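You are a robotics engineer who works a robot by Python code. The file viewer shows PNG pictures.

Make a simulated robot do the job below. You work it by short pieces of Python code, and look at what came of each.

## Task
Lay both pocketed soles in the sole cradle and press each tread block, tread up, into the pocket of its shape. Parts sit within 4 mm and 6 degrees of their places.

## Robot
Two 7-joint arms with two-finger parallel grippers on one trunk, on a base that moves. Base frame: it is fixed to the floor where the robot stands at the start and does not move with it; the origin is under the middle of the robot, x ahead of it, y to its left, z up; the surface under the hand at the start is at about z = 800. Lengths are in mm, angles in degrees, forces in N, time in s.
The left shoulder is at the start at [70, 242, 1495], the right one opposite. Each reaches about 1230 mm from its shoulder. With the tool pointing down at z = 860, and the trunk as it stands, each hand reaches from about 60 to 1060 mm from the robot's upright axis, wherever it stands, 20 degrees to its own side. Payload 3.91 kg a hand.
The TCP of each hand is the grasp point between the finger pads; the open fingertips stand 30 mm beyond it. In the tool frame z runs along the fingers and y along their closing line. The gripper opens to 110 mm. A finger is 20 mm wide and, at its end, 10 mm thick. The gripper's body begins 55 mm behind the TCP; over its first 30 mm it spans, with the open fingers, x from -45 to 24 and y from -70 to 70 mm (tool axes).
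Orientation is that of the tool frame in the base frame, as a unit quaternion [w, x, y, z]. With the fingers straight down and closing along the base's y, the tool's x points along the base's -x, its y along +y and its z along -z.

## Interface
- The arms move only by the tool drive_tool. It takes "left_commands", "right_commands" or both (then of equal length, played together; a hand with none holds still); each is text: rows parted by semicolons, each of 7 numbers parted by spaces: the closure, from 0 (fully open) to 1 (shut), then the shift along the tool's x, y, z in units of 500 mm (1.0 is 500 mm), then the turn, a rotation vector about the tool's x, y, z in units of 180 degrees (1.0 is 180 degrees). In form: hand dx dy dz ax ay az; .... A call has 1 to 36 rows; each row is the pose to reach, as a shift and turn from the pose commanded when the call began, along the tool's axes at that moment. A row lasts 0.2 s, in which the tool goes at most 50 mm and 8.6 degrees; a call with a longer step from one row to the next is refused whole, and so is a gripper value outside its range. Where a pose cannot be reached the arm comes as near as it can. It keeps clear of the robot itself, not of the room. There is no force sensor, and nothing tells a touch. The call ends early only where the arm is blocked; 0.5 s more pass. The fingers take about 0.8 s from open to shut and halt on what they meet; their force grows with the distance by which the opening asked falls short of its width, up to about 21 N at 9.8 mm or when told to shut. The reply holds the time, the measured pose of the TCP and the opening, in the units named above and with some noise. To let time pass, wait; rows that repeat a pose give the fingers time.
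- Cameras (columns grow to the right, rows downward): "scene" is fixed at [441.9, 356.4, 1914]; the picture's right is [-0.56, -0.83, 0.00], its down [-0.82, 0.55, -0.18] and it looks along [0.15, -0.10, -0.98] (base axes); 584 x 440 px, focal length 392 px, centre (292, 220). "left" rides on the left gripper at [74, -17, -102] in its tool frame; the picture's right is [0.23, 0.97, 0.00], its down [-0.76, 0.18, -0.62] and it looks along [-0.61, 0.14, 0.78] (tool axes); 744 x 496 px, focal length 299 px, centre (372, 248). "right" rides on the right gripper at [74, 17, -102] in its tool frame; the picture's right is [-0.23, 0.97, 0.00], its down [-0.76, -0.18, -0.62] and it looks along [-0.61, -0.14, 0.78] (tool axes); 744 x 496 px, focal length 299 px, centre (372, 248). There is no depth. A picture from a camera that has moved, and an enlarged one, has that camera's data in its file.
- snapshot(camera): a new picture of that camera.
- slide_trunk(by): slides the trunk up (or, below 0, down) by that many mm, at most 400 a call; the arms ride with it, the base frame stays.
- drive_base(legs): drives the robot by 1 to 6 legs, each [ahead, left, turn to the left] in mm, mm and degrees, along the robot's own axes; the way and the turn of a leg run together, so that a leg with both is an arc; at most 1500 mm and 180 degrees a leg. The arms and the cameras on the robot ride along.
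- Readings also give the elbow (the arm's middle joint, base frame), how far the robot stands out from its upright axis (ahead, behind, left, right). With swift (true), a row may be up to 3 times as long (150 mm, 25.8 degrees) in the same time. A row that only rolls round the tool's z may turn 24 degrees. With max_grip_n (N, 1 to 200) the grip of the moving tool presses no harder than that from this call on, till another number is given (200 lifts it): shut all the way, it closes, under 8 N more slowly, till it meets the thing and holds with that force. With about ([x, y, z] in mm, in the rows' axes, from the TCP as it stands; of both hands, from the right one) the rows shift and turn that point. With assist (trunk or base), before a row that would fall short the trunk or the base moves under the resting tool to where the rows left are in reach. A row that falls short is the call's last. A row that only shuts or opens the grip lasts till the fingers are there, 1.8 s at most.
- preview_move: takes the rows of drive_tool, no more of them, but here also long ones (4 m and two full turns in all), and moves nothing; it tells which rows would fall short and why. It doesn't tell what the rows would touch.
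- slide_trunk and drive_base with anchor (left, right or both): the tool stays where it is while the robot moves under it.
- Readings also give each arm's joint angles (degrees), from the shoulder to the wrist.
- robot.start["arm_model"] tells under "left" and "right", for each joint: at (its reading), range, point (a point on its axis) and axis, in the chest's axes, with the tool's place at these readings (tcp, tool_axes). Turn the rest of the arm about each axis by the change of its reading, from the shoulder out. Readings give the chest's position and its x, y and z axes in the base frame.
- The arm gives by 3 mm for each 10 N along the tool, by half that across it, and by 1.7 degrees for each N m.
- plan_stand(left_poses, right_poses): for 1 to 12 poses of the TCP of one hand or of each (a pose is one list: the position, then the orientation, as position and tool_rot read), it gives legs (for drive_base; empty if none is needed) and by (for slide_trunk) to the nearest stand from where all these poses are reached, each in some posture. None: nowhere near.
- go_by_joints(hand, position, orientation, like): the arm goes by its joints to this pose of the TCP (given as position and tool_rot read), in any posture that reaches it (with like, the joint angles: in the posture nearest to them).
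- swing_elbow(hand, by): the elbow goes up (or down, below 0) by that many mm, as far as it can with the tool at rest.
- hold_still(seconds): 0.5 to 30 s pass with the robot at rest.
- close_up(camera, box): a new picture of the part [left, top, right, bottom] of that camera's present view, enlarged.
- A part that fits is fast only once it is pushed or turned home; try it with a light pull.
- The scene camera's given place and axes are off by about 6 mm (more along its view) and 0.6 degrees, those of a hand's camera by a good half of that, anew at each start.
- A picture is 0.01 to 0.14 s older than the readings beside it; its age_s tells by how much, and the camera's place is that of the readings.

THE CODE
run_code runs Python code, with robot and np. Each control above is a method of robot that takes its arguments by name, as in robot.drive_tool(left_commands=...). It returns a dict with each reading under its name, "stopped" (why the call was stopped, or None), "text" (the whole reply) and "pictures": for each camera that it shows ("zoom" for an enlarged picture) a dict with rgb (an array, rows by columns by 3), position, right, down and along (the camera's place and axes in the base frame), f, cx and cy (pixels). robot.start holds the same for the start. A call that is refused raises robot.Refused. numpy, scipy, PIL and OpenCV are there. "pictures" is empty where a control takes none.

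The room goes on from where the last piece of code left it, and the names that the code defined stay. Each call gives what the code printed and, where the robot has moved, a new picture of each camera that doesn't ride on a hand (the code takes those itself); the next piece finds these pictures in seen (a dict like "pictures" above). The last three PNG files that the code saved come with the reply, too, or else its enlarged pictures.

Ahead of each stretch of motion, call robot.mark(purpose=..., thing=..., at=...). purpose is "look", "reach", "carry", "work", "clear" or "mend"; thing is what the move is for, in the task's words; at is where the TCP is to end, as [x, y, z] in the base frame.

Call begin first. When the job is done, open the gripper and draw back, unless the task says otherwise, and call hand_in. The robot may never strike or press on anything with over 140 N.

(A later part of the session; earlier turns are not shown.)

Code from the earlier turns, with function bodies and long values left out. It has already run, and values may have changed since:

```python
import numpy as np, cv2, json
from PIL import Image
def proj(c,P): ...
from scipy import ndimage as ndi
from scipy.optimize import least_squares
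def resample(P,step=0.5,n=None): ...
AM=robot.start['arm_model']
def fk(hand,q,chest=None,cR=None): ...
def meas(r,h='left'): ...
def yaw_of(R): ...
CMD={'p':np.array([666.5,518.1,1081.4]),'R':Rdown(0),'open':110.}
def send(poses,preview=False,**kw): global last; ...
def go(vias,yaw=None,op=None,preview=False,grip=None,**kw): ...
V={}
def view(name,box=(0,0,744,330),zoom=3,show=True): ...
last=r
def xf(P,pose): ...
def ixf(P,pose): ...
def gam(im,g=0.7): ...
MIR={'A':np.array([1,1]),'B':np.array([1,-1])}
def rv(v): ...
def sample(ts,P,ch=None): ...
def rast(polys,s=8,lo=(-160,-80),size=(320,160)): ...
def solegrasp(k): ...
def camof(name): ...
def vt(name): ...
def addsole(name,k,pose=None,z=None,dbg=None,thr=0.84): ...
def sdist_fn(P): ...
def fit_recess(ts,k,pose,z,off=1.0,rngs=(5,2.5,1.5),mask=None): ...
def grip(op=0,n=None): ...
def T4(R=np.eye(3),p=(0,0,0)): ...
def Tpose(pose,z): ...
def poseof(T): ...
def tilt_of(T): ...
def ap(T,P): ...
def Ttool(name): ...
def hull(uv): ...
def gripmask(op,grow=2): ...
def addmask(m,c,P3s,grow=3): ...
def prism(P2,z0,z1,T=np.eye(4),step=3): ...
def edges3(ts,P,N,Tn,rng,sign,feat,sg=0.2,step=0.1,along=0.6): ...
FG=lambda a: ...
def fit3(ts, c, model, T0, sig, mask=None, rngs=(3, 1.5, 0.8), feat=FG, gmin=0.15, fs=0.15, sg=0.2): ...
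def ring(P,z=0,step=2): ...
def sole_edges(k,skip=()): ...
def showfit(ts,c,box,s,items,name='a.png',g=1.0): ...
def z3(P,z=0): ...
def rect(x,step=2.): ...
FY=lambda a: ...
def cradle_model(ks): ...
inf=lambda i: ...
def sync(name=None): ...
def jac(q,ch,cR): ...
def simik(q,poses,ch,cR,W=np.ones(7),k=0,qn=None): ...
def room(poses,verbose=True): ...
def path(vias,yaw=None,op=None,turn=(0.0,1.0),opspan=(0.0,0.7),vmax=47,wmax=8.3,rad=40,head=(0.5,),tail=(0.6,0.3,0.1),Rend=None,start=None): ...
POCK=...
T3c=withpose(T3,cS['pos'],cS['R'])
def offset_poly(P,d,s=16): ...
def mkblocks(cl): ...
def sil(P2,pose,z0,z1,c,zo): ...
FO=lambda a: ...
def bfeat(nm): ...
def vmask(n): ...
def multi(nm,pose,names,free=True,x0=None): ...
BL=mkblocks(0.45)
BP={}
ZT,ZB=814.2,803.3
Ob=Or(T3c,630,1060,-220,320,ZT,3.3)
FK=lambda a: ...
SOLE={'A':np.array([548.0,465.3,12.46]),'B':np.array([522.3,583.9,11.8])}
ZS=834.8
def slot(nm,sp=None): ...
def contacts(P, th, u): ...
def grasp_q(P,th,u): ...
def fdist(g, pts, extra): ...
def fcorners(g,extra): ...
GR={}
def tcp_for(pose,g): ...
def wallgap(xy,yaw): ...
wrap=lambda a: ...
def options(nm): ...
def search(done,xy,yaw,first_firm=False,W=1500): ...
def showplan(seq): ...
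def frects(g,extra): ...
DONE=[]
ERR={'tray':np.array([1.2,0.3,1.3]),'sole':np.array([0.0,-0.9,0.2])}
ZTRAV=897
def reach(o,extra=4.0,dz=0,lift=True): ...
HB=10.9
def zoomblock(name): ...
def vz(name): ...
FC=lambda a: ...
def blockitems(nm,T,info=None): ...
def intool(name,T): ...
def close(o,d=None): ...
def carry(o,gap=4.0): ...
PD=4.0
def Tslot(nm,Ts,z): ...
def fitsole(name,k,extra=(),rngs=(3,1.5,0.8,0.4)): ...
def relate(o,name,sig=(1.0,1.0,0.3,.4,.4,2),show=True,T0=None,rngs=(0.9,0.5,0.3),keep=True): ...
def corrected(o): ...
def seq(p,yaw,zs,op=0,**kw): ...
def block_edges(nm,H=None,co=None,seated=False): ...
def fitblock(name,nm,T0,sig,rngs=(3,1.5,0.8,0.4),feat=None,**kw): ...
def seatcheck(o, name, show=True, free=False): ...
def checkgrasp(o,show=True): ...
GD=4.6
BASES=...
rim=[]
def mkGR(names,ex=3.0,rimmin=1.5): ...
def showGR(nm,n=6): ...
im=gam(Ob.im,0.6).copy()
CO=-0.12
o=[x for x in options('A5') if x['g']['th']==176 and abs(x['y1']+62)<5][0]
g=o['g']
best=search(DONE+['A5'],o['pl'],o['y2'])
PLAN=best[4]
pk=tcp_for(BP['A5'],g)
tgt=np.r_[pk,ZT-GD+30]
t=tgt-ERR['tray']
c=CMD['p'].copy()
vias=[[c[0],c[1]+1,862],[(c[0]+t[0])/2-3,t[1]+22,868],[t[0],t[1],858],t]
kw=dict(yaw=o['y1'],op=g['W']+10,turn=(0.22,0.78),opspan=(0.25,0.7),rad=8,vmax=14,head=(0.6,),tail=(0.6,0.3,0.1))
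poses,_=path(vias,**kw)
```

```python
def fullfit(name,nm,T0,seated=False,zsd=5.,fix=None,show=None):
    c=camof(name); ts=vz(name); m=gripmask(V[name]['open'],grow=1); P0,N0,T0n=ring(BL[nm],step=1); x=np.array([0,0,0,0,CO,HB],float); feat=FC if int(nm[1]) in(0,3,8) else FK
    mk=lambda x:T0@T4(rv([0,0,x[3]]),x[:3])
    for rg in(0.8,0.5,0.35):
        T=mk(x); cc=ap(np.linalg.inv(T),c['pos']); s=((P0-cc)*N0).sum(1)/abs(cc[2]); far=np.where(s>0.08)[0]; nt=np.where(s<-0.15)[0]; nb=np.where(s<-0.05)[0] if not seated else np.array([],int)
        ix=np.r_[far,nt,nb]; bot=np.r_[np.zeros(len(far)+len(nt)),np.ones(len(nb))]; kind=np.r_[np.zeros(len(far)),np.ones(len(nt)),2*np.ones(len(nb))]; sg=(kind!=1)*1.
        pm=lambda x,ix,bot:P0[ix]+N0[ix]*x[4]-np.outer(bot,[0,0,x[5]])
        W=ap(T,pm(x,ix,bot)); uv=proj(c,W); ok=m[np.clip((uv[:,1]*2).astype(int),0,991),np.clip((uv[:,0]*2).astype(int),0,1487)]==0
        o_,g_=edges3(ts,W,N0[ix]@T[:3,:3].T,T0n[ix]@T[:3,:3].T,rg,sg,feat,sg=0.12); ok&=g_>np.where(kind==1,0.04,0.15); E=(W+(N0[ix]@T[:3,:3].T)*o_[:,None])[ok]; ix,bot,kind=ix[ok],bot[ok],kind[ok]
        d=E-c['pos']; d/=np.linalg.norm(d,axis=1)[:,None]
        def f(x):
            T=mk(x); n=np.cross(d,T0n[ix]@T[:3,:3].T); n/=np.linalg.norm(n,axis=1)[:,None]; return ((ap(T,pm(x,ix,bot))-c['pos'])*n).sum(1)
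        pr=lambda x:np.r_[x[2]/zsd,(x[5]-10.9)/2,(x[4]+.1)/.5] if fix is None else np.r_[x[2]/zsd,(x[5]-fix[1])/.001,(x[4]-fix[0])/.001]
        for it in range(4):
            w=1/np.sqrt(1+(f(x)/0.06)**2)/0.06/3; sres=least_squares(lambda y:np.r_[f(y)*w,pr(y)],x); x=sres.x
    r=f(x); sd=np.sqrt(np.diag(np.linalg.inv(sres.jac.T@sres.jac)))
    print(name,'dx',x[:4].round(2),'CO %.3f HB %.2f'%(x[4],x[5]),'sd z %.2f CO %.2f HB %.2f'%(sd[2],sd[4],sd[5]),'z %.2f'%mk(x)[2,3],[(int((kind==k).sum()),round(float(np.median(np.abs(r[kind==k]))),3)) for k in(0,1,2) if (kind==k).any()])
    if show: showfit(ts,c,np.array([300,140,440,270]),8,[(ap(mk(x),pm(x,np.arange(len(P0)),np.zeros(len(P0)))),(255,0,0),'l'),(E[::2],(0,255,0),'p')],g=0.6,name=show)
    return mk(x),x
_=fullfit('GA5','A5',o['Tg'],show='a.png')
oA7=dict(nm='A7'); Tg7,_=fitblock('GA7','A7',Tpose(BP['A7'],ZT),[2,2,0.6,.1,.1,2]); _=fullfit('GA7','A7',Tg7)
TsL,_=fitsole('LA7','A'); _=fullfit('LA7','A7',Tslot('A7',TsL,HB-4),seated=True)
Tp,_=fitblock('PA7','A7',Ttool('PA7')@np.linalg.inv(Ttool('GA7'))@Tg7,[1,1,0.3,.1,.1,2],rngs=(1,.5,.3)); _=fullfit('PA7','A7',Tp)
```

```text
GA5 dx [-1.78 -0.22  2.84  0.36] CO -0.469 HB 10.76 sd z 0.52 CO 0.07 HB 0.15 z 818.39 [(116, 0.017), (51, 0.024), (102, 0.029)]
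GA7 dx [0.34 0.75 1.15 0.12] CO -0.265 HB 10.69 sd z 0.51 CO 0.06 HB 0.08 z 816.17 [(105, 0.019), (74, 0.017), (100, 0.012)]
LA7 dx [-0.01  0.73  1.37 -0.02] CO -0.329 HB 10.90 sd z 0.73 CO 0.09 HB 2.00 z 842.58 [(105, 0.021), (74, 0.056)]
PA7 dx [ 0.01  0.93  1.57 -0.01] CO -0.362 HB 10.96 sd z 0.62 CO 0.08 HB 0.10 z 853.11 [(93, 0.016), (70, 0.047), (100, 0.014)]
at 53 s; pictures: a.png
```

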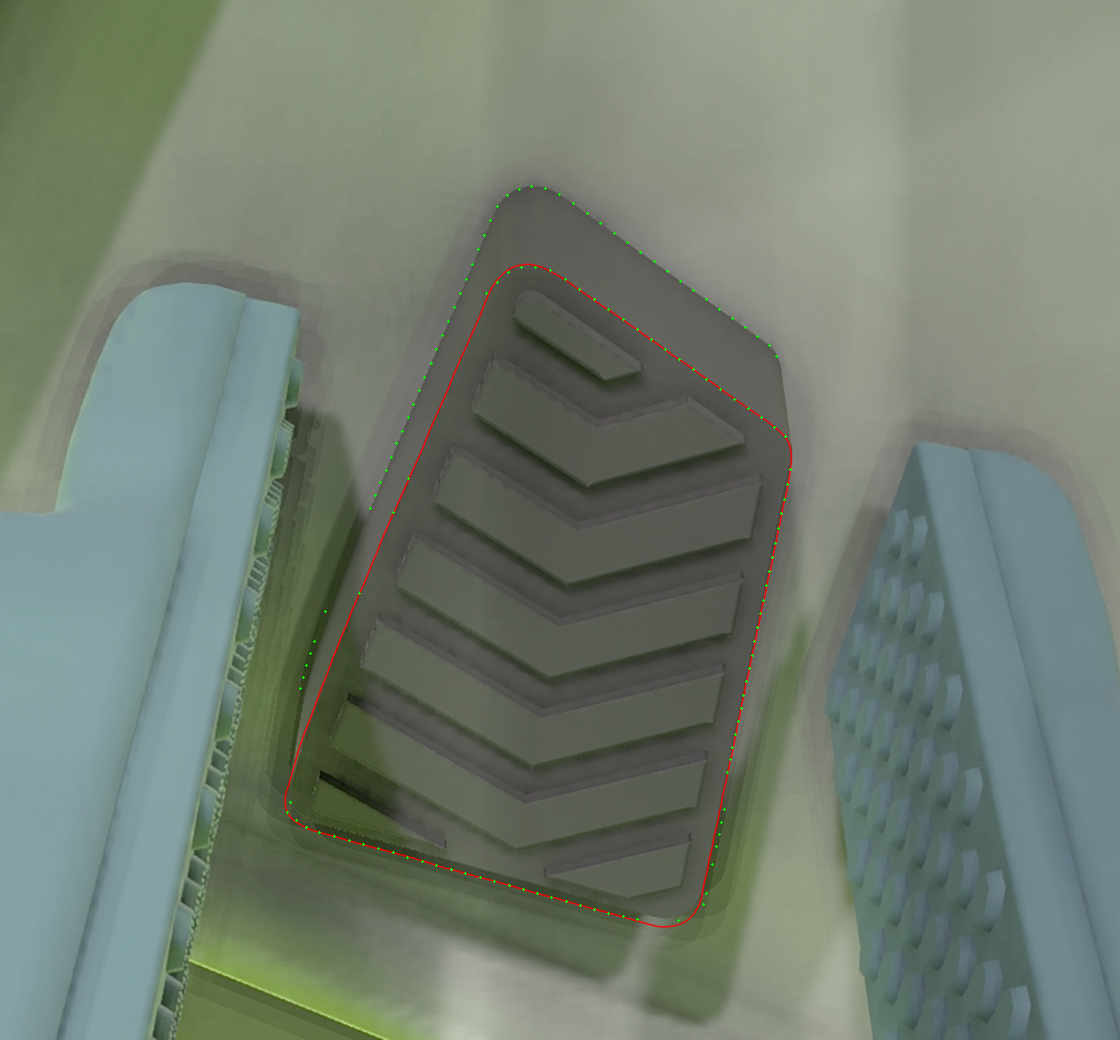

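```python
def trayfit(name,nm,T0,sig,ts=None,rngs=(2,1,0.6),m=None):
    c=camof(name); feat=FC if int(nm[1]) in(0,3,8) else FK
    return fit3(ts,c,block_edges(nm),T0,sig,m,rngs=rngs,feat=feat,gmin=0.08,fs=0.12,sg=0.2)
ZT=814.1; HB=10.8
for nm in BP:
    if nm in DONE: continue
    T,i_=trayfit('S',nm,Tpose(BP[nm],ZT),[1,1,.01,.01,.01,2],ts=T3c,rngs=(1.2,0.8,0.8)); print(nm,(poseof(T)-BP[nm]+[0,0,180]).round(2)%360-[0,0,180] if 0 else np.r_[poseof(T)[:2]-BP[nm][:2],wrap(poseof(T)[2]-BP[nm][2])].round(2),inf(i_)); BP[nm]=poseof(T)
def camdz(name,skip=(),verbose=True):
    c=camof(name); m=gripmask(V[name]['open'],grow=3); D=[]
    for nm in BP:
        if nm in DONE or nm in skip: continue
        P=ap(Tpose(BP[nm],ZT),z3(BL[nm][::4]))
        if ((P-c['pos'])@c['R'][2]).min()<30 or np.linalg.norm(BP[nm][:2]-c['pos'][:2])>260: continue
        uv=proj(c,P); ok=(uv[:,0]>3)&(uv[:,0]<741)&(uv[:,1]>3)&(uv[:,1]<327); ok&=m[np.clip((uv[:,1]*2).astype(int),0,991),np.clip((uv[:,0]*2).astype(int),0,1487)]==0
        if ok.mean()<0.7: continue
        T,i_=trayfit(name,nm,Tpose(BP[nm],ZT),[3,3,.01,.01,.01,.7],ts=vt(name),rngs=(3,1.5,0.8,0.5),m=m)
        if i_['inl']>0.6*i_['n'] and i_['n']>60: D.append((nm,BP[nm][:2]-c['pos'][:2],poseof(T)[:2]-BP[nm][:2]))
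    h=c['pos'][2]-809; A=[];b=[]
    for nm,r_,e in D:   # e = dxy + dz*r/h (dz: true height of the tray above the assumed one) + yaw + tilt
        s=0.2; rr=r_/h; M=np.c_[np.eye(2),rr,np.radians([-r_[1],r_[0]]),np.radians(h*(np.eye(2)+np.outer(rr,rr)))]; A.append(M/s); b.append(e/s)
    A.append(np.diag(1/np.array([1,1,0.6,0.1,0.06,0.06]))); b.append(np.zeros(6)); A=np.vstack(A);b=np.concatenate(b); x=np.linalg.lstsq(A,b,rcond=None)[0]; sd=np.sqrt(np.diag(np.linalg.inv(A.T@A)))
    if verbose: print('   cam',name,[(nm,e.round(1).tolist()) for nm,r_,e in D],'-> dz %.2f +- %.2f'%(x[2],sd[2]),'res %.2f'%(np.abs(A@x-b)[:-6].max()*0.2 if D else 0))
    return x[2],sd[2]
for n in('GA7','GA5','V7','V3'): camdz(n)
Image.fromarray(np.zeros((8,8,3),np.uint8)).save('a.png')
```

```text
B7 [-0.03 -0.11 -0.02] {'n': 217, 'inl': 196, 'med': 0.031}
B6 [ 0.03 -0.01 -0.01] {'n': 303, 'inl': 302, 'med': 0.047}
B2 [ 0.03 -0.    0.04] {'n': 258, 'inl': 258, 'med': 0.084}
B1 [ 0.1  -0.05  0.04] {'n': 242, 'inl': 201, 'med': 0.049}
A8 [-0.55 -0.18 -0.21] {'n': 200, 'inl': 199, 'med': 0.03}
A4 [ 0.16 -0.07 -0.01] {'n': 206, 'inl': 188, 'med': 0.027}
A1 [ 0.02 -0.11  0.01] {'n': 190, 'inl': 190, 'med': 0.057}
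B8 [ 0.47 -0.14 -0.41] {'n': 200, 'inl': 197, 'med': 0.034}
B5 [ 0.11 -0.12 -0.04] {'n': 199, 'inl': 180, 'med': 0.041}
A6 [ 0.05 -0.06 -0.02] {'n': 271, 'inl': 233, 'med': 0.051}
A5 [ 0.14 -0.07  0.07] {'n': 160, 'inl': 144, 'med': 0.04}
B4 [ 0.09 -0.03  0.18] {'n': 193, 'inl': 187, 'med': 0.057}
A3 [-1.43 -0.85  0.03] {'n': 230, 'inl': 229, 'med': 0.031}
A2 [ 0.12 -0.06 -0.05] {'n': 240, 'inl': 217, 'med': 0.036}
A0 [-0.14 -0.47 -2.22] {'n': 155, 'inl': 155, 'med': 0.051}
B0 [-0.83  0.22 -0.83] {'n': 223, 'inl': 223, 'med': 0.055}
B3 [ 0.12  0.53 -0.65] {'n': 264, 'inl': 258, 'med': 0.068}
   cam GA7 [('A8', [0.3, -0.1])] -> dz 0.07 +- 0.55 res 0.01
   cam GA5 [('B8', [0.6, -0.1]), ('A6', [0.6, -0.1]), ('A5', [0.3, 0.1])] -> dz 0.08 +- 0.27 res 0.10
   cam V7 [('A8', [0.1, 0.8]), ('A4', [0.0, 0.7])] -> dz -0.00 +- 0.36 res 0.06
   cam V3 [('B7', [0.0, 0.4]), ('A4', [0.0, -0.2]), ('B3', [0.0, 0.3])] -> dz -0.09 +- 0.17 res 0.06
at 53 s; pictures: a.png
```

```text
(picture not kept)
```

```python
def checkgrasp(o,show=True):
    nm=o['nm'];g=o['g'];name='G'+nm; dz,_=camdz(name)
    T,i_=fitblock(name,nm,Tpose(BP[nm],ZT+dz),[1.5,1.5,0.02,.05,.05,1.5],rngs=(2.5,1.2,0.7,0.5)); a=intool(name,T); s=1 if abs(wrap(a[3]-g['th']))<90 else -1
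    e=np.array([a[0]+s*g['u'],a[1]+s*g['yc'],a[2]-GD]); R=Ttool(name)[:3,:3]; ew=R@[-e[0],e[1],-e[2]]   # block minus where it should be
    print(nm,'seen',np.r_[poseof(T)[:2]-BP[nm][:2],wrap(poseof(T)[2]-BP[nm][2])].round(2),inf(i_),'| off ahead %.2f left %.2f depth %.2f th %.1f'%(e[0],e[1],a[2],wrap(2*(a[3]-g['th']))/2),'| world',ew.round(2))
    if show: showfit(vz(name),camof(name),np.array([290,135,484,273]),4,blockitems(nm,T,i_),g=0.7)
    o['Tg']=T; o['ew']=ew; o['eth']=wrap(2*(a[3]-g['th']))/2; o['errtray']=ERR['tray']-ew; return T,a
def close(o,d=None,show='b.png'):
    nm=o['nm']
    if d is None: r=grip(0)
    else:
        p=CMD['p']+d; R=CMD['R'].copy(); r=send([(p,R,CMD['open']),(p,R,0)])
    v=view('H'+nm,zoom=3,show=False); dz,_=camdz('H'+nm,skip=(nm,))
    T0=o['Tg'].copy(); T0[2,3]=ZT+dz; T,i_=fitblock('H'+nm,nm,T0,[2,2,0.02,.15,.15,4],rngs=(2.5,1.2,0.7,0.5)); o['X']=np.linalg.inv(Ttool('H'+nm))@T
    print(nm,'held: opening %.1f (W %.1f)'%(r['left_opening'],o['g']['W']),intool('H'+nm,T).round(2),'turned %.1f'%wrap(poseof(T)[2]-poseof(o['Tg'])[2]),'tilt',tilt_of(T).round(2),inf(i_))
    if show: showfit(vz('H'+nm),camof('H'+nm),np.array([290,135,484,273]),4,blockitems(nm,T,i_),g=0.7,name=show)
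    return T,i_
RS=(1.0,1.0,0.03,.2,.2,2)
ERR['tray']=np.array([0.4,-0.6,0.4])
T,a=checkgrasp(o,show=False)
T,i_=close(o)
assert abs(last['left_opening']-o['g']['W'])<3 and i_['inl']>0.7*i_['n']
v=carry(o); d,dy=relate(o,'PA5',sig=RS)
```

```text
cam GA5 [('B8', [0.6, -0.1]), ('A6', [0.6, -0.1]), ('A5', [0.3, 0.1])] -> dz 0.08 +- 0.27 res 0.10
A5 seen [ 0.24  0.22 -0.05] {'n': 226, 'inl': 168, 'med': 0.044} | off ahead 0.49 left -0.22 depth 5.32 th 0.0 | world [ 0.03 -0.53  0.72]
t 54.2 rows 1 stopped None | pos [ 761.  -183.7  839.2] err [ 0.7 -0.8  0.5] yaw -62.42 roterr [-0.06 -0.1   0.08] open 25.2 | q [24.0, 2.4, -57.8, 85.9, 21.3, -96.5, -4.5] elbow [480.0, 232.6, 1007.4]
   cam HA5 [('B8', [1.3, 0.5]), ('A6', [0.9, 0.3])] -> dz 0.42 +- 0.38 res 0.05
A5 held: opening 25.2 (W 26.6) [ 6.03  0.31  5.19 -4.38] turned 0.5 tilt [ 0.   -0.01] {'n': 128, 'inl': 108, 'med': 0.065}
shelf gap 223 wall gap 27 limit gaps [38.0, 25.0, 90.0, 18.0, 126.0, 9.0, 142.0] end elbow [  81.  601. 1127.]
t 59.4 rows 22 stopped None | pos [560.6 446.4 874.1] err [ 0.1 -0.6  0.7] yaw 8.02 roterr [0.23 0.02 0.03] open 25.2 | q [-27.5, 40.7, -0.1, 121.9, 35.1, -87.9, 28.3] elbow [86.7, 594.9, 1115.8]
A5 PA5 offset -0.39 0.63 gap 3.74 yaw -0.78 tilt [ 0.14 -0.05] | in hand [ 6.04  0.11  5.19 -3.54] {'n': 117, 'inl': 117, 'med': 0.019} | sole [549.71 465.32  12.32] 834.48 {'n': 438, 'inl': 438, 'med': 0.012}
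at 59 s; pictures: scene, b.png, v.png, a.png
```

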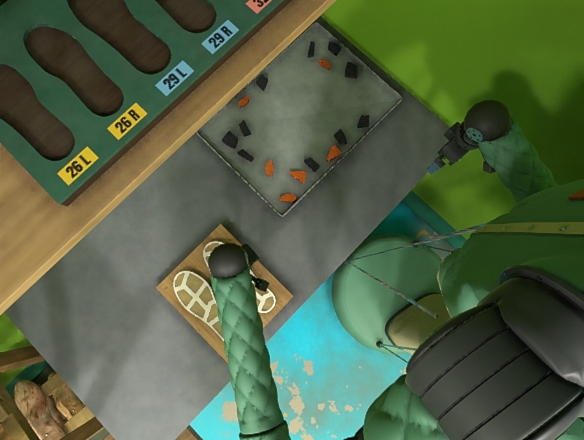

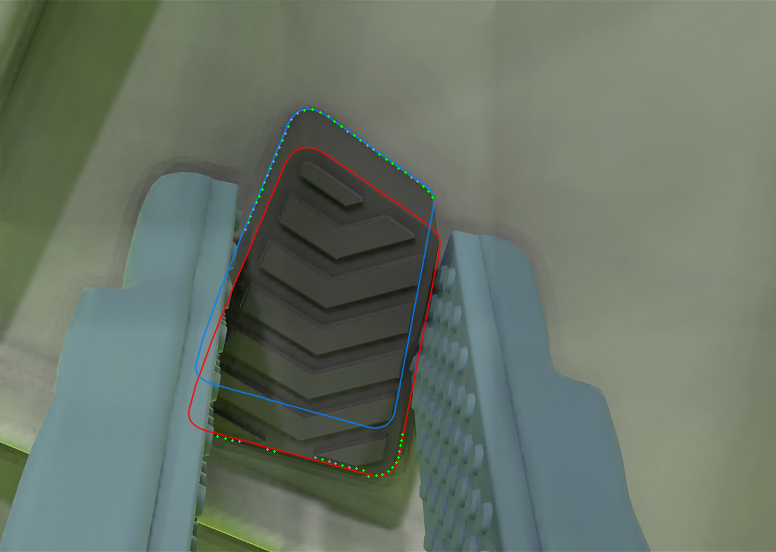

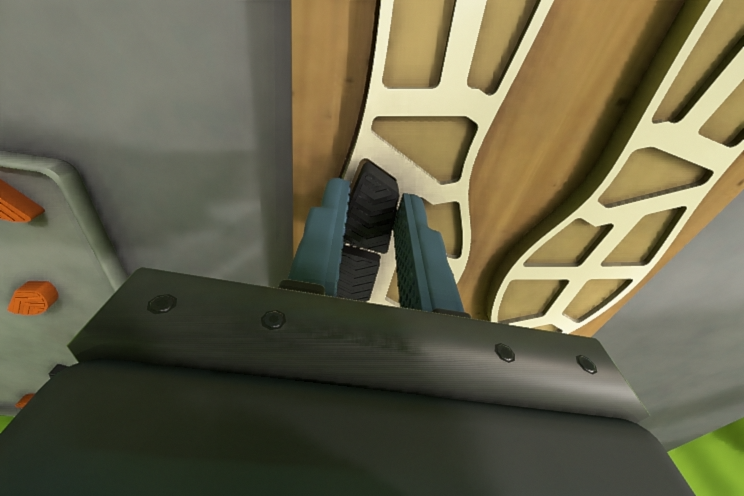

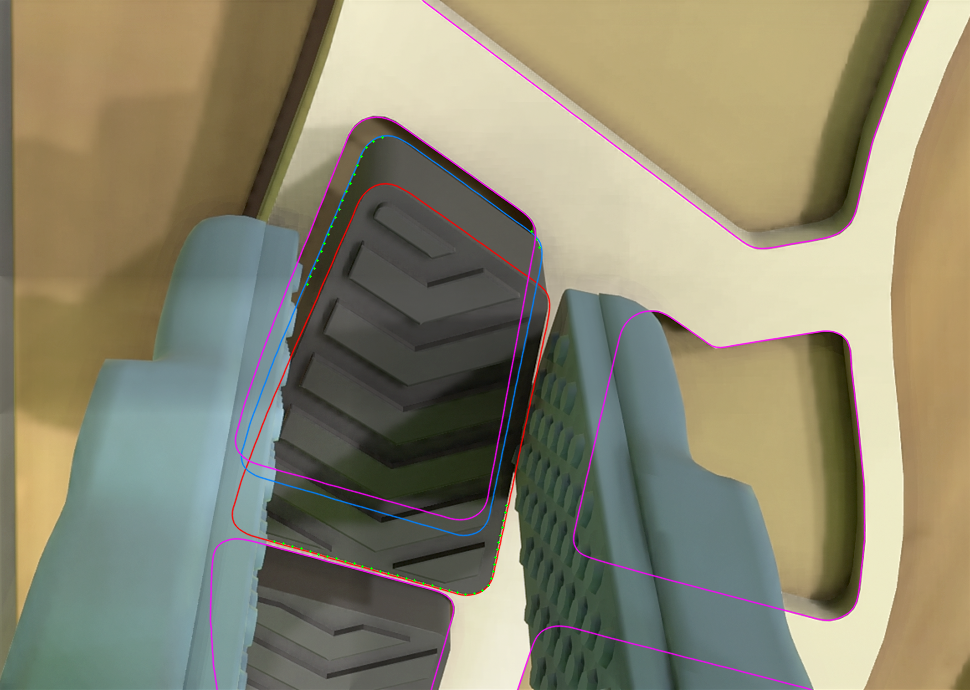

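```python
from scipy.optimize import minimize
def topimg(name,T,s=10,R_=33):
    g=(np.arange(2*R_*s)+.5)/s-R_; X,Y=np.meshgrid(g,g); P=ap(T,np.dstack([X,Y,np.full_like(X,0.7)])); c=camof(name)
    im=sample(vz(name),P); uv=proj(c,P); m=gripmask(V[name]['open'],grow=2)
    ok=(m[np.clip((uv[...,1]*2).astype(int),0,991),np.clip((uv[...,0]*2).astype(int),0,1487)]==0)&~np.isnan(im[...,0])
    L=np.log(np.nan_to_num(im).mean(-1)+6).astype(np.float32); gx=ndi.gaussian_filter(L,1.3,order=(0,1)); gy=ndi.gaussian_filter(L,1.3,order=(1,0))
    mag=np.hypot(gx,gy); z=(gx+1j*gy)**2/(mag**2+0.012**2); return z*ok,ok,np.nan_to_num(im)
def track(o,name,T0,rng=2.0,arng=5):
    nm=o['nm']; s=10;R_=33
    if 'z' not in V[name]: zoomblock(name)
    if 'ref' not in o:
        z,ok,im=topimg('G'+nm,o['Tg']); mk=ndi.binary_erosion(rast([BL[nm]],s,np.array([-R_,-R_]),(2*R_,2*R_))>0,iterations=7); o['ref']=z*mk
    ref=o['ref']; z,ok,im=topimg(name,T0); yy,xx=np.nonzero(np.abs(ref)>0.25); w=np.conj(ref[yy,xx]); P=np.c_[xx+.5,yy+.5]/s-R_
    zr,zi=z.real.astype(np.float32),z.imag.astype(np.float32)
    def sc(x,st=1,zz=(zr,zi)):
        Q=(xf(P[::st],x)+R_)*s-.5; a=ndi.map_coordinates(zz[0],[Q[:,1],Q[:,0]],order=1)+1j*ndi.map_coordinates(zz[1],[Q[:,1],Q[:,0]],order=1)
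        return (a*w[::st]*np.exp(-2j*np.radians(x[2]))).real.sum()/np.abs(w[::st]).sum()
    zb=(ndi.gaussian_filter(zr,2),ndi.gaussian_filter(zi,2)); G=np.arange(-rng,rng+.01,0.35); st=max(1,len(P)//1200)
    c_=sorted(((sc((a,b,t),st,zb),a,b,t) for a in G for b in G for t in np.arange(-arng,arng+.01,1.25)),reverse=True)[:4]
    best=min((minimize(lambda x:-sc(x,max(1,st//3)),np.array(k[1:]),method='Nelder-Mead',options=dict(xatol=.005,fatol=1e-5,initial_simplex=np.array(k[1:])+np.vstack([np.zeros(3),np.diag([.15,.15,.5])]))) for k in c_),key=lambda r:r.fun)
    return T0@T4(rv([0,0,best.x[2]]),[best.x[0],best.x[1],0]),-best.fun
def Xflat(o,name,depth):   # block level in the hand at the given grip depth, where it was when the fingers were open
    T=Ttool(name)@np.linalg.inv(Ttool('G'+o['nm']))@o['Tg']; a=intool(name,T); T=T.copy(); T[:3,3]+=Ttool(name)[:3,2]*(a[2]-depth); return T
for n in('GA5','HA5','PA5'):
    T,s_=track(o,n,Xflat(o,n,5.25)); print(n,intool(n,T).round(2),round(s_,2))
Ta,xa=fullfit('GA5','A5',o['Tg'],zsd=0.01); print(intool('GA5',Ta).round(2))
_=showfit(vz('PA5'),camof('PA5'),np.array([310,140,430,270]),7,blockitems('A5',T),g=0.55)
```

```text
GA5 [ 6.49 -0.07  5.25 -3.96] 0.78
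HA5 [ 5.87  0.08  5.25 -3.96] 0.53
PA5 [ 5.96  0.29  5.25 -3.96] 0.37
GA5 dx [ 0.16 -0.01 -0.   -0.08] CO -0.119 HB 11.07 sd z 0.01 CO 0.02 HB 0.13 z 814.18 [(95, 0.037), (62, 0.04), (92, 0.018)]
[ 6.64 -0.07  5.32 -3.88]
at 59 s; pictures: a.png
```

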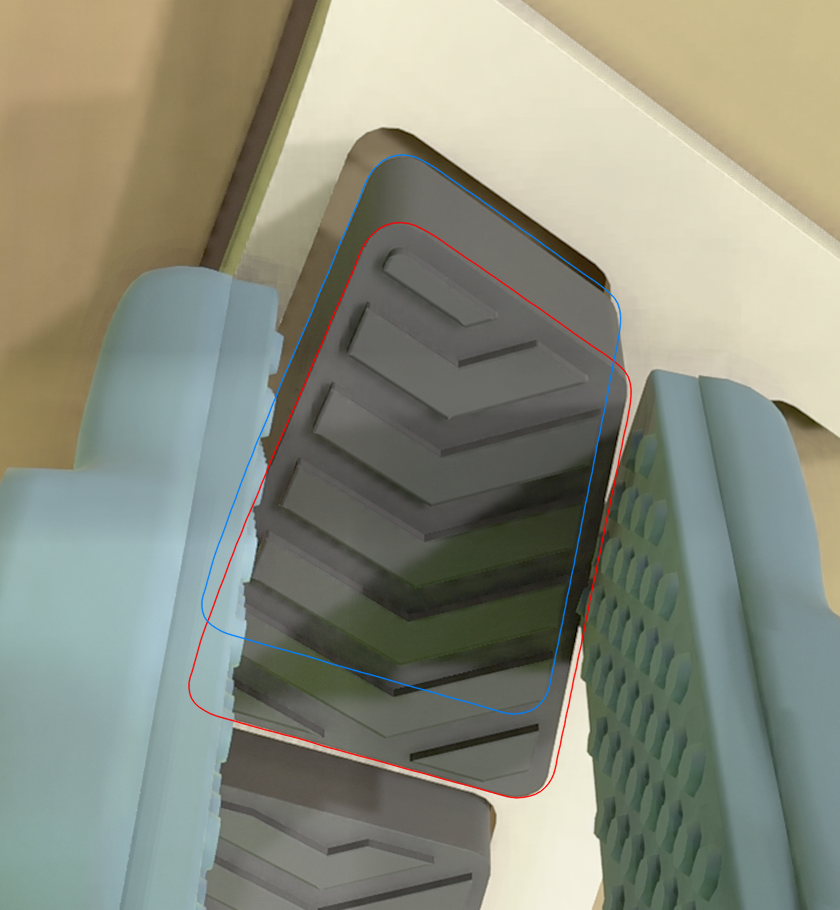

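```python
def residplot(name,nm,T,seated=False,ax=None):
    c=camof(name); ts=vz(name); m=gripmask(V[name]['open'],grow=1); P0,N0,T0n=ring(BL[nm],step=1); cc=ap(np.linalg.inv(T),c['pos']); s=((P0-cc)*N0).sum(1)/abs(cc[2]); im=np.full((640,640,3),255,np.uint8)
    pp=lambda X:np.round(np.stack([320+X[:,1]*10,320-X[:,0]*10],-1)).astype(np.int32)
    cv2.polylines(im,[pp(P0)],True,(0,0,0),1); cv2.polylines(im,[pp(P0+N0*0.45*10)],True,(200,200,200),1); cv2.polylines(im,[pp(P0-N0*0.45*10)],True,(200,200,200),1)
    for sel,z,sg,col in((s>0.05,0,1,(255,0,0)),(s<-0.1,0,0,(255,160,0)),(s<-0.05,-HB,1,(0,0,255))):
        W=ap(T,P0[sel]+[0,0,z]); uv=proj(c,W); ok=m[np.clip((uv[:,1]*2).astype(int),0,991),np.clip((uv[:,0]*2).astype(int),0,1487)]==0
        o_,g_=edges3(ts,W,N0[sel]@T[:3,:3].T,T0n[sel]@T[:3,:3].T,0.8,np.full(sel.sum(),sg*1.),FK if int(nm[1]) not in(0,3,8) else FC,sg=0.12); ok&=g_>0.04
        for q in pp((P0[sel]+N0[sel]*o_[:,None]*10)[ok]): cv2.circle(im,tuple(int(v) for v in q),2,col,-1)
    return im
Tg7,_=fitblock('GA7','A7',Tpose(BP['A7'],ZT+0.1),[2,2,0.02,.05,.05,2])
Image.fromarray(np.hstack([residplot('GA5','A5',o['Tg']),residplot('GA7','A7',Tg7)])).save('a.png')
```

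```text
at 59 s; pictures: a.png
```

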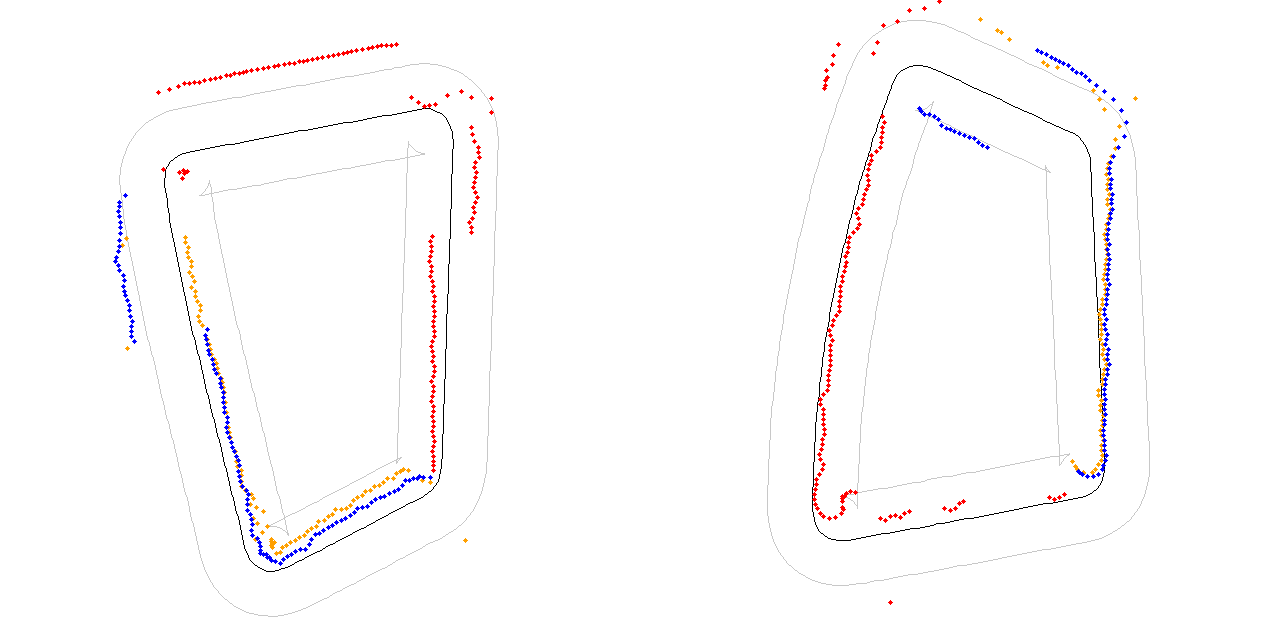

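```python
CO=-0.13
def block_edges(nm,H=None,co=None,seated=False):
    H=HB if H is None else H; co=CO if co is None else co
    P,N,Tn=ring(BL[nm],step=1); P=P+N*co; Hh=hull(BL[nm]); conc=np.array([cv2.pointPolygonTest(Hh,(float(x),float(y)),True) for x,y in BL[nm]])>0.6
    def model(T,c):
        cc=ap(np.linalg.inv(T),c['pos']); s=((P-cc)*N).sum(1)/np.abs(cc[2]); ok=~(conc&(np.abs(s)<0.25))
        far=np.where(ok&(s>0.03))[0]; nt=np.where(ok&(s<-0.15))[0] if c['pos'][2]<1300 else np.array([],int); nb=np.where(ok&(s<-0.06))[0] if not seated else np.array([],int)
        ix=np.r_[far,nt,nb]; Q=P[ix].copy(); Q[len(far)+len(nt):,2]=-H
        return Q,N[ix],Tn[ix],np.r_[np.ones(len(far)),np.zeros(len(nt)),np.ones(len(nb))]
    return model
FL=lambda a:np.log(a+8)*0.6
def fitblock(name,nm,T0,sig,rngs=(3,1.5,0.8,0.4),feat=None,**kw):
    if 'z' not in V[name]: zoomblock(name)
    a=(vz(name),camof(name),block_edges(nm,**kw)); m=gripmask(V[name]['open'],grow=1); T=T0; co=[r for r in rngs if r>1]
    if co: T,_=fit3(*a,T0,sig,m,rngs=co,feat=FC if int(nm[1]) in(0,3,8) else FK,gmin=0.08,fs=0.1,sg=0.15)
    if co: D=np.linalg.inv(T0)@T; T=T0@T4(rv([0,0,poseof(D)[2]]),D[:3,3]*[1,1,1 if sig[2]>0.1 else 0])
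    return fit3(*a,T,sig,m,rngs=[r for r in rngs if r<=1],feat=FL,gmin=0.05,fs=0.07,sg=0.11)
for n in('GA5','HA5','PA5'):
    T,i_=fitblock(n,'A5',Ttool(n)@o['X'] if n!='GA5' else o['Tg'],RS,rngs=(0.8,0.5,0.3)); print(n,intool(n,T).round(2),inf(i_))
o['hist']=[]; d,dy=relate(o,'PA5',sig=RS,rngs=(0.8,0.5,0.3),show=False)
def insert(o,show=True):
    nm=o['nm']; p,yw=corrected(o); gp=o['d'][2]
    robot.mark(purpose='work',thing='press tread block %s into its pocket'%nm,at=[round(float(x),1) for x in p+ERR['sole']-[0,0,gp+4]])
    r=seq(p,yw,[-max(gp-2.3,0),-(gp-0.9),-(gp+0.8),-(gp+3.0)]); view('I'+nm,zoom=3,show=False)
    Ts,is_=fitsole('I'+nm,nm[0],[(nm,Tpose(slot(nm),ZS+HB-PD))]); Tb,ib=fitblock('I'+nm,nm,Ttool('I'+nm)@np.linalg.inv(Ttool(o['name']))@o['Tb'],(1,1,0.03,.2,.2,2),rngs=(0.8,0.5,0.3),seated=True)
    rel=np.linalg.inv(Tslot(nm,Ts,0))@Tb; bot=ap(rel,[0,0,-HB]); h=o['hist']; pt=ap(np.linalg.inv(Ts),Ttool('I'+nm)[:3,3])@Ts[:3,:3].T; h.append(('I'+nm,pt,CMD['p'].copy(),CMD['yaw']))
    lag=(pt-h[-2][1])-(CMD['p']-h[-2][2])
    print(nm,'entered: xy',bot[:2].round(2),'depth %.2f yaw %.2f'%(-bot[2],poseof(rel)[2]),'| in hand',intool('I'+nm,Tb).round(2),inf(ib),'| moved minus commanded',lag.round(2),'| sole',poseof(Ts).round(2),round(Ts[2,3],2),inf(is_))
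    if show: showfit(vz('I'+nm),camof('I'+nm),np.array([290,135,484,273]),4,[(ap(Tb,z3(BL[nm])),(255,0,0),'l')]+[(ap(Ts,z3(P*MIR[nm[0]])),(255,0,255),'l') for P in POCK],g=0.7)
    o['in']=-bot[2]; o['lag']=lag; o['Tb_in']=Tb; o['Ts_in']=Ts; return -bot[2],lag
dep,lag=insert(o)
```

```text
GA5 [ 6.61 -0.09  5.33 -3.83] {'n': 314, 'inl': 314, 'med': 0.034}
HA5 [ 6.12  0.09  5.19 -3.63] {'n': 216, 'inl': 216, 'med': 0.027}
PA5 [ 6.1   0.11  5.18 -3.62] {'n': 216, 'inl': 216, 'med': 0.025}
A5 PA5 offset -0.36 0.64 gap 3.74 yaw -0.70 tilt [0.32 0.01] | in hand [ 6.1   0.11  5.18 -3.62] {'n': 216, 'inl': 216, 'med': 0.025} | sole [549.71 465.32  12.32] 834.48 {'n': 438, 'inl': 438, 'med': 0.012}
t 61.2 rows 4 stopped None | pos [560.7 445.7 867.3] err [-0.2 -0.6  0.6] yaw 8.60 roterr [-0.12  0.11 -0.1 ] open 25.2 | q [-27.3, 40.3, -0.4, 121.3, 34.7, -87.6, 28.6] elbow [83.8, 590.6, 1114.3]
A5 entered: xy [-0.16 -0.55] depth 2.20 yaw -0.11 | in hand [ 6.15  0.11  5.18 -3.65] {'n': 139, 'inl': 139, 'med': 0.026} | moved minus commanded [-0.08 -0.5   0.82] | sole [549.78 465.55  12.22] 834.0 {'n': 426, 'inl': 426, 'med': 0.011}
at 61 s; pictures: scene, a.png
```

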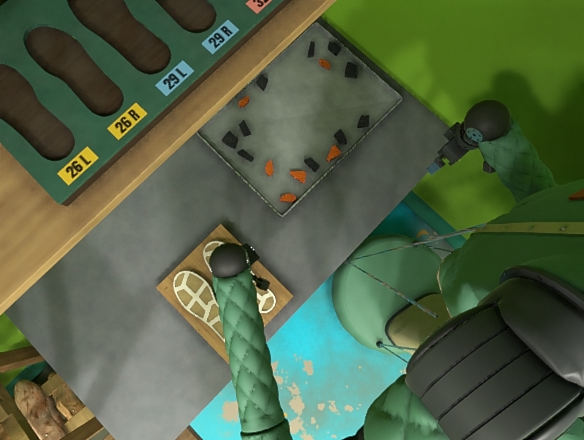

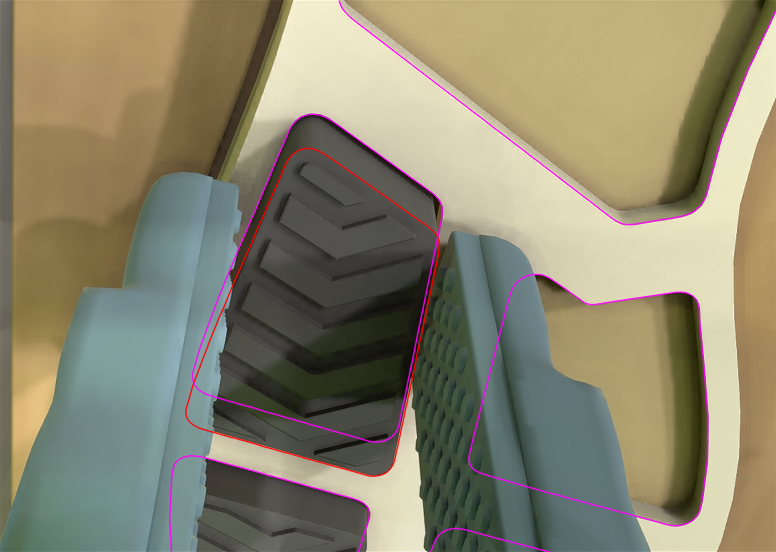

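```python
def seatcheck(o,name,show=True,fn='a.png'):
    nm=o['nm']; Ts,is_=fitsole(name,nm[0],[(nm,Tpose(slot(nm),ZS+HB-PD))]); best=None
    for z0 in(-4,-3,-2):
        Tb,ib=fitblock(name,nm,Tslot(nm,Ts,HB+z0),[.25,.25,1.5,.3,.3,.8],rngs=(0.9,0.5,0.3),seated=True)
        if best is None or ib['inl']-300*ib['med']>best[1]['inl']-300*best[1]['med']: best=(Tb,ib)
    Tb,ib=best; rel=np.linalg.inv(Tslot(nm,Ts,0))@Tb; h=o['hist']; pt=ap(np.linalg.inv(Ts),Ttool(name)[:3,3])@Ts[:3,:3].T
    if h[-1][0]!=name: h.append((name,pt,CMD['p'].copy(),CMD['yaw']))
    lag=(pt-h[0][1])-(CMD['p']-h[0][2]); o['lagp']=lag
    print(nm,name,'in pocket: xy',rel[:2,3].round(2),'depth %.2f yaw %.2f tilt'%(HB-rel[2,3],poseof(rel)[2]),tilt_of(rel).round(2),'| in hand',intool(name,Tb).round(2),inf(ib),'| sole',poseof(Ts).round(2),round(Ts[2,3],2),tilt_of(Ts).round(2),inf(is_))
    print('   depth by travel %.2f, give'%(h[0][1][2]-pt[2]-o['d'][2]),lag.round(2),'= %.0f N, tips above sole %.2f'%(lag[2]/0.3,pt[2]-30))
    if show: showfit(vz(name),camof(name),np.array([290,135,484,273]),4,[(ap(Tb,z3(BL[nm])),(255,0,0),'l')]+[(ap(Ts,z3(P*MIR[nm[0]])),(255,0,255),'l') for P in POCK],g=0.7,name=fn)
    o['Ts']=Ts; o['seat']=HB-rel[2,3]; o['relseat']=rel; return Tb,Ts
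def press(o,over=7.0,show=True):
    nm=o['nm']; rel=np.linalg.inv(Tslot(nm,o['Ts_in'],0))@o['Tb_in']; sh=-0.6*(o['Ts_in'][:3,:3]@np.r_[ap(rel,[0,0,-HB])[:2],0]); sh[2]=0
    p=CMD['p']+sh; tot=max(4-o['in']-o['lag'][2],0)+over; o['over']=over
    r=seq(p,CMD['yaw'],[-tot*0.4,-tot*0.75,-tot]); view('J'+nm,zoom=3,show=False); return seatcheck(o,'J'+nm,show)
_=press(o)
```

```text
t 62.0 rows 3 stopped None | pos [560.4 445.6 866.6] err [-0.5 -1.1  7.9] yaw 8.60 roterr [ 0.12 -0.11 -0.1 ] open 25.2 | q [-27.1, 40.3, -0.6, 121.0, 34.6, -87.3, 28.4] elbow [86.3, 593.9, 1114.5]
A5 JA5 in pocket: xy [ 0.28 -0.11] depth 3.78 yaw -0.06 tilt [0.28 0.06] | in hand [ 6.29  0.15  4.97 -3.7 ] {'n': 139, 'inl': 139, 'med': 0.023} | sole [549.2  465.04  12.38] 834.39 [-0.07  0.  ] {'n': 425, 'inl': 425, 'med': 0.012}
   depth by travel 3.58, give [-0.02 -0.46  7.41] = 25 N, tips above sole 2.05
at 62 s; pictures: scene, a.png
```

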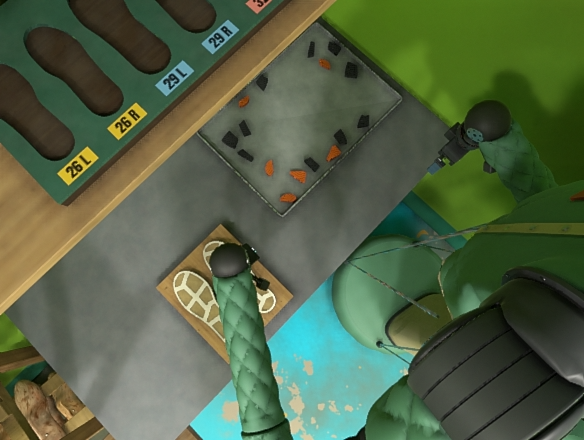

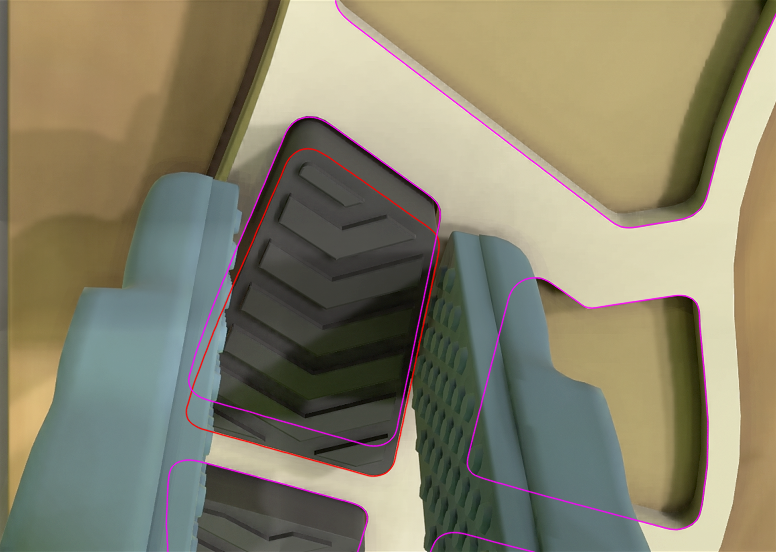

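```python
def pull(o,up=2.2):
    nm=o['nm']; p=CMD['p'].copy(); gv=o['lagp'][2]; r=seq(p,CMD['yaw'],[gv*0.55,gv+up*0.4,gv+up]); name='K'+nm; view(name,zoom=3,show=False)
    c=camof(name); m=gripmask(V[name]['open'])
    for b in DONE+[nm]: m=addmask(m,c,prism(BL[b],3.5,-7,Tpose(slot(b),ZS+HB-PD),step=6),grow=6)
    Ts,is_=fit3(vt(name),c,sole_edges(nm[0],[int(b[1]) for b in DONE+[nm] if b[0]==nm[0]]),o['Ts'],[2,2,3,.7,.7,.5],m,rngs=(2.5,1.2,0.6,0.3),fs=0.1)
    tips=ap(np.linalg.inv(Ts),Ttool(name)[:3,3])[2]-30; t0=o['hist'][-1][1][2]-30
    print('pull: sole z %.2f (was %.2f)'%(Ts[2,3],o['Ts'][2,3]),tilt_of(Ts).round(2),inf(is_),'tips above sole %.2f (pressed %.2f)'%(tips,t0), 'FAST' if tips-t0<0.7 else 'LOOSE?'); o['up']=up; return tips-t0
dz=pull(o)
Image.fromarray(V['KA5']['c']['rgb']).save('v.png')
```

```text
t 63.1 rows 3 stopped None | pos [561.  444.1 868.8] err [ 0.1 -2.6  0.5] yaw 8.72 roterr [-0.02  0.23  0.02] open 25.2 | q [-27.1, 40.4, -0.5, 121.5, 34.8, -87.9, 28.7] elbow [89.4, 592.8, 1113.5]
pull: sole z 836.91 (was 834.39) [ 0.24 -0.05] {'n': 425, 'inl': 425, 'med': 0.01} tips above sole 2.05 (pressed 2.05) FAST
at 63 s; pictures: scene, v.png
```

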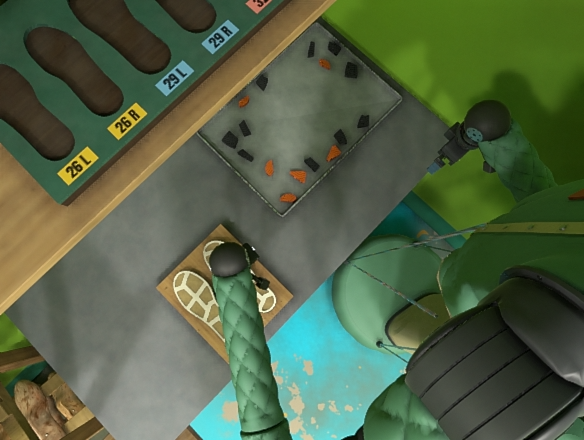

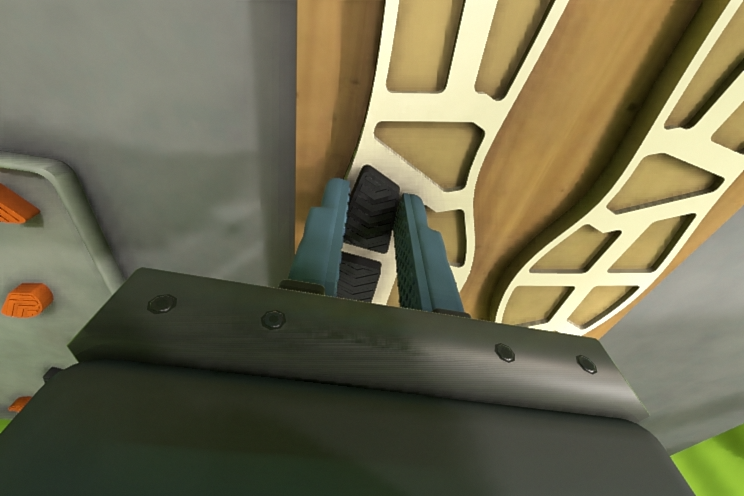

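```python
def release(o,dz=None,show=True):
    nm=o['nm']; p=CMD['p'].copy(); R=CMD['R'].copy(); op=last['left_opening']+5.2
    robot.mark(purpose='clear',thing='tread block '+nm,at=[round(float(x),1) for x in np.r_[(p+ERR['sole'])[:2],ZTRAV]])
    if dz is None: gv=o['lagp'][2]; rows=[(p+[0,0,gv*0.6],R,0),(p+[0,0,gv-0.5],R,0),(p+[0,0,gv-0.5],R,op)]
    else: rows=[(p+[0,0,dz],R,0),(p+[0,0,dz],R,op)]
    r=send(rows); view('L'+nm,zoom=3,show=False); Tb,Ts=seatcheck(o,'L'+nm,show); DONE.append(nm); SOLE[nm[0]]=0.4*SOLE[nm[0]]+0.6*poseof(Ts); SEAT[nm]=o['relseat']
SEAT={}
release(o,dz=-2.3)
def simplan(plan,q=None,st=None,verbose=True):
    ch=np.array(last['chest position']); cR=np.array(last['chest axes']).T; q0=np.array(last['left_joint angles']); off=fk('left',q0,ch,cR)[0]-meas(last)[0]; q=q0 if q is None else q
    st=dict(CMD) if st is None else st; rg=np.array(AM['left']['range'])
    for o_ in plan:
        s=o_['nm']
        for xy,z,y in((o_['pk'],839,o_['y1']),(o_['pl'],868,o_['y2'])):
            c=st['p']; poses,_=path([[c[0],c[1],900],[xy[0],xy[1],900],[xy[0],xy[1],z]],yaw=y,turn=(0.05,0.93),start=st,head=(1,),tail=(1,))
            out=simik(q,[(p+off,R) for p,R,_ in poses],ch,cR); q=out[-1][0]; Q=np.array([a for a,_ in out]); lim=np.minimum(Q-rg[:,0],rg[:,1]-Q).min(0)
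            st=dict(p=poses[-1][0],R=poses[-1][1],yaw=y,open=50); s+=' | elbow %s min gap %.0f (j%d)'%(out[-1][1].round().astype(int).tolist(),lim.min(),lim.argmin()+1)
        if verbose: print(s)
simplan(PLAN)
```

```text
t 64.0 rows 2 stopped None | pos [562.4 445.2 867.7] err [ 1.5 -1.5  1.7] yaw 8.72 roterr [-0.02  0.23  0.02] open 30.1 | q [-27.1, 40.3, -0.6, 121.2, 34.8, -87.6, 28.6] elbow [86.1, 590.5, 1113.4]
A5 LA5 in pocket: xy [ 0.12 -0.01] depth 3.91 yaw -0.02 tilt [0.16 0.12] | in hand [ 5.81  0.08  4.59 -3.83] {'n': 174, 'inl': 174, 'med': 0.015} | sole [550.46 464.36  12.46] 835.08 [-0.05  0.02] {'n': 418, 'inl': 418, 'med': 0.01}
   depth by travel 3.31, give [ 0.45 -0.2   0.37] = 1 N, tips above sole 2.32
A4 | elbow [539, 290, 1053] min gap 12 (j6) | elbow [214, 752, 1313] min gap 15 (j6)
A2 | elbow [372, 497, 1039] min gap 18 (j6) | elbow [-2, 298, 1010] min gap 11 (j6)
A6 | elbow [458, 105, 1024] min gap 4 (j6) | elbow [131, 387, 983] min gap 5 (j6)
A8 | elbow [493, 305, 1026] min gap 7 (j6) | elbow [286, 741, 1293] min gap 14 (j6)
A1 | elbow [618, 207, 1118] min gap 21 (j6) | elbow [94, 722, 1285] min gap 15 (j4)
A3 | elbow [274, 426, 988] min gap 11 (j6) | elbow [230, 761, 1340] min gap 12 (j6)
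A0 | elbow [366, 534, 1060] min gap 18 (j4) | elbow [-67, 400, 1072] min gap 12 (j4)
B0 | elbow [159, 219, 959] min gap 5 (j6) | elbow [11, 710, 1335] min gap 4 (j1)
B1 | elbow [420, 541, 1086] min gap 4 (j1) | elbow [-46, 442, 1075] min gap 19 (j6)
B7 | elbow [223, 52, 988] min gap 3 (j2) | elbow [113, 707, 1244] min gap 3 (j2)
B8 | elbow [578, 234, 1080] min gap 16 (j6) | elbow [119, 592, 1098] min gap 14 (j6)
B6 | elbow [436, 470, 1050] min gap 17 (j6) | elbow [186, 304, 959] min gap 5 (j6)
B2 | elbow [404, 175, 987] min gap 5 (j6) | elbow [-7, 669, 1263] min gap 6 (j6)
B5 | elbow [567, 143, 1083] min gap 10 (j6) | elbow [165, 257, 958] min gap 5 (j6)
B4 | elbow [255, 64, 984] min gap 5 (j2) | elbow [95, 703, 1246] min gap 4 (j6)
B3 | elbow [374, 436, 1011] min gap 13 (j6) | elbow [237, 781, 1446] min gap 13 (j6)
at 64 s; pictures: scene, a.png
```

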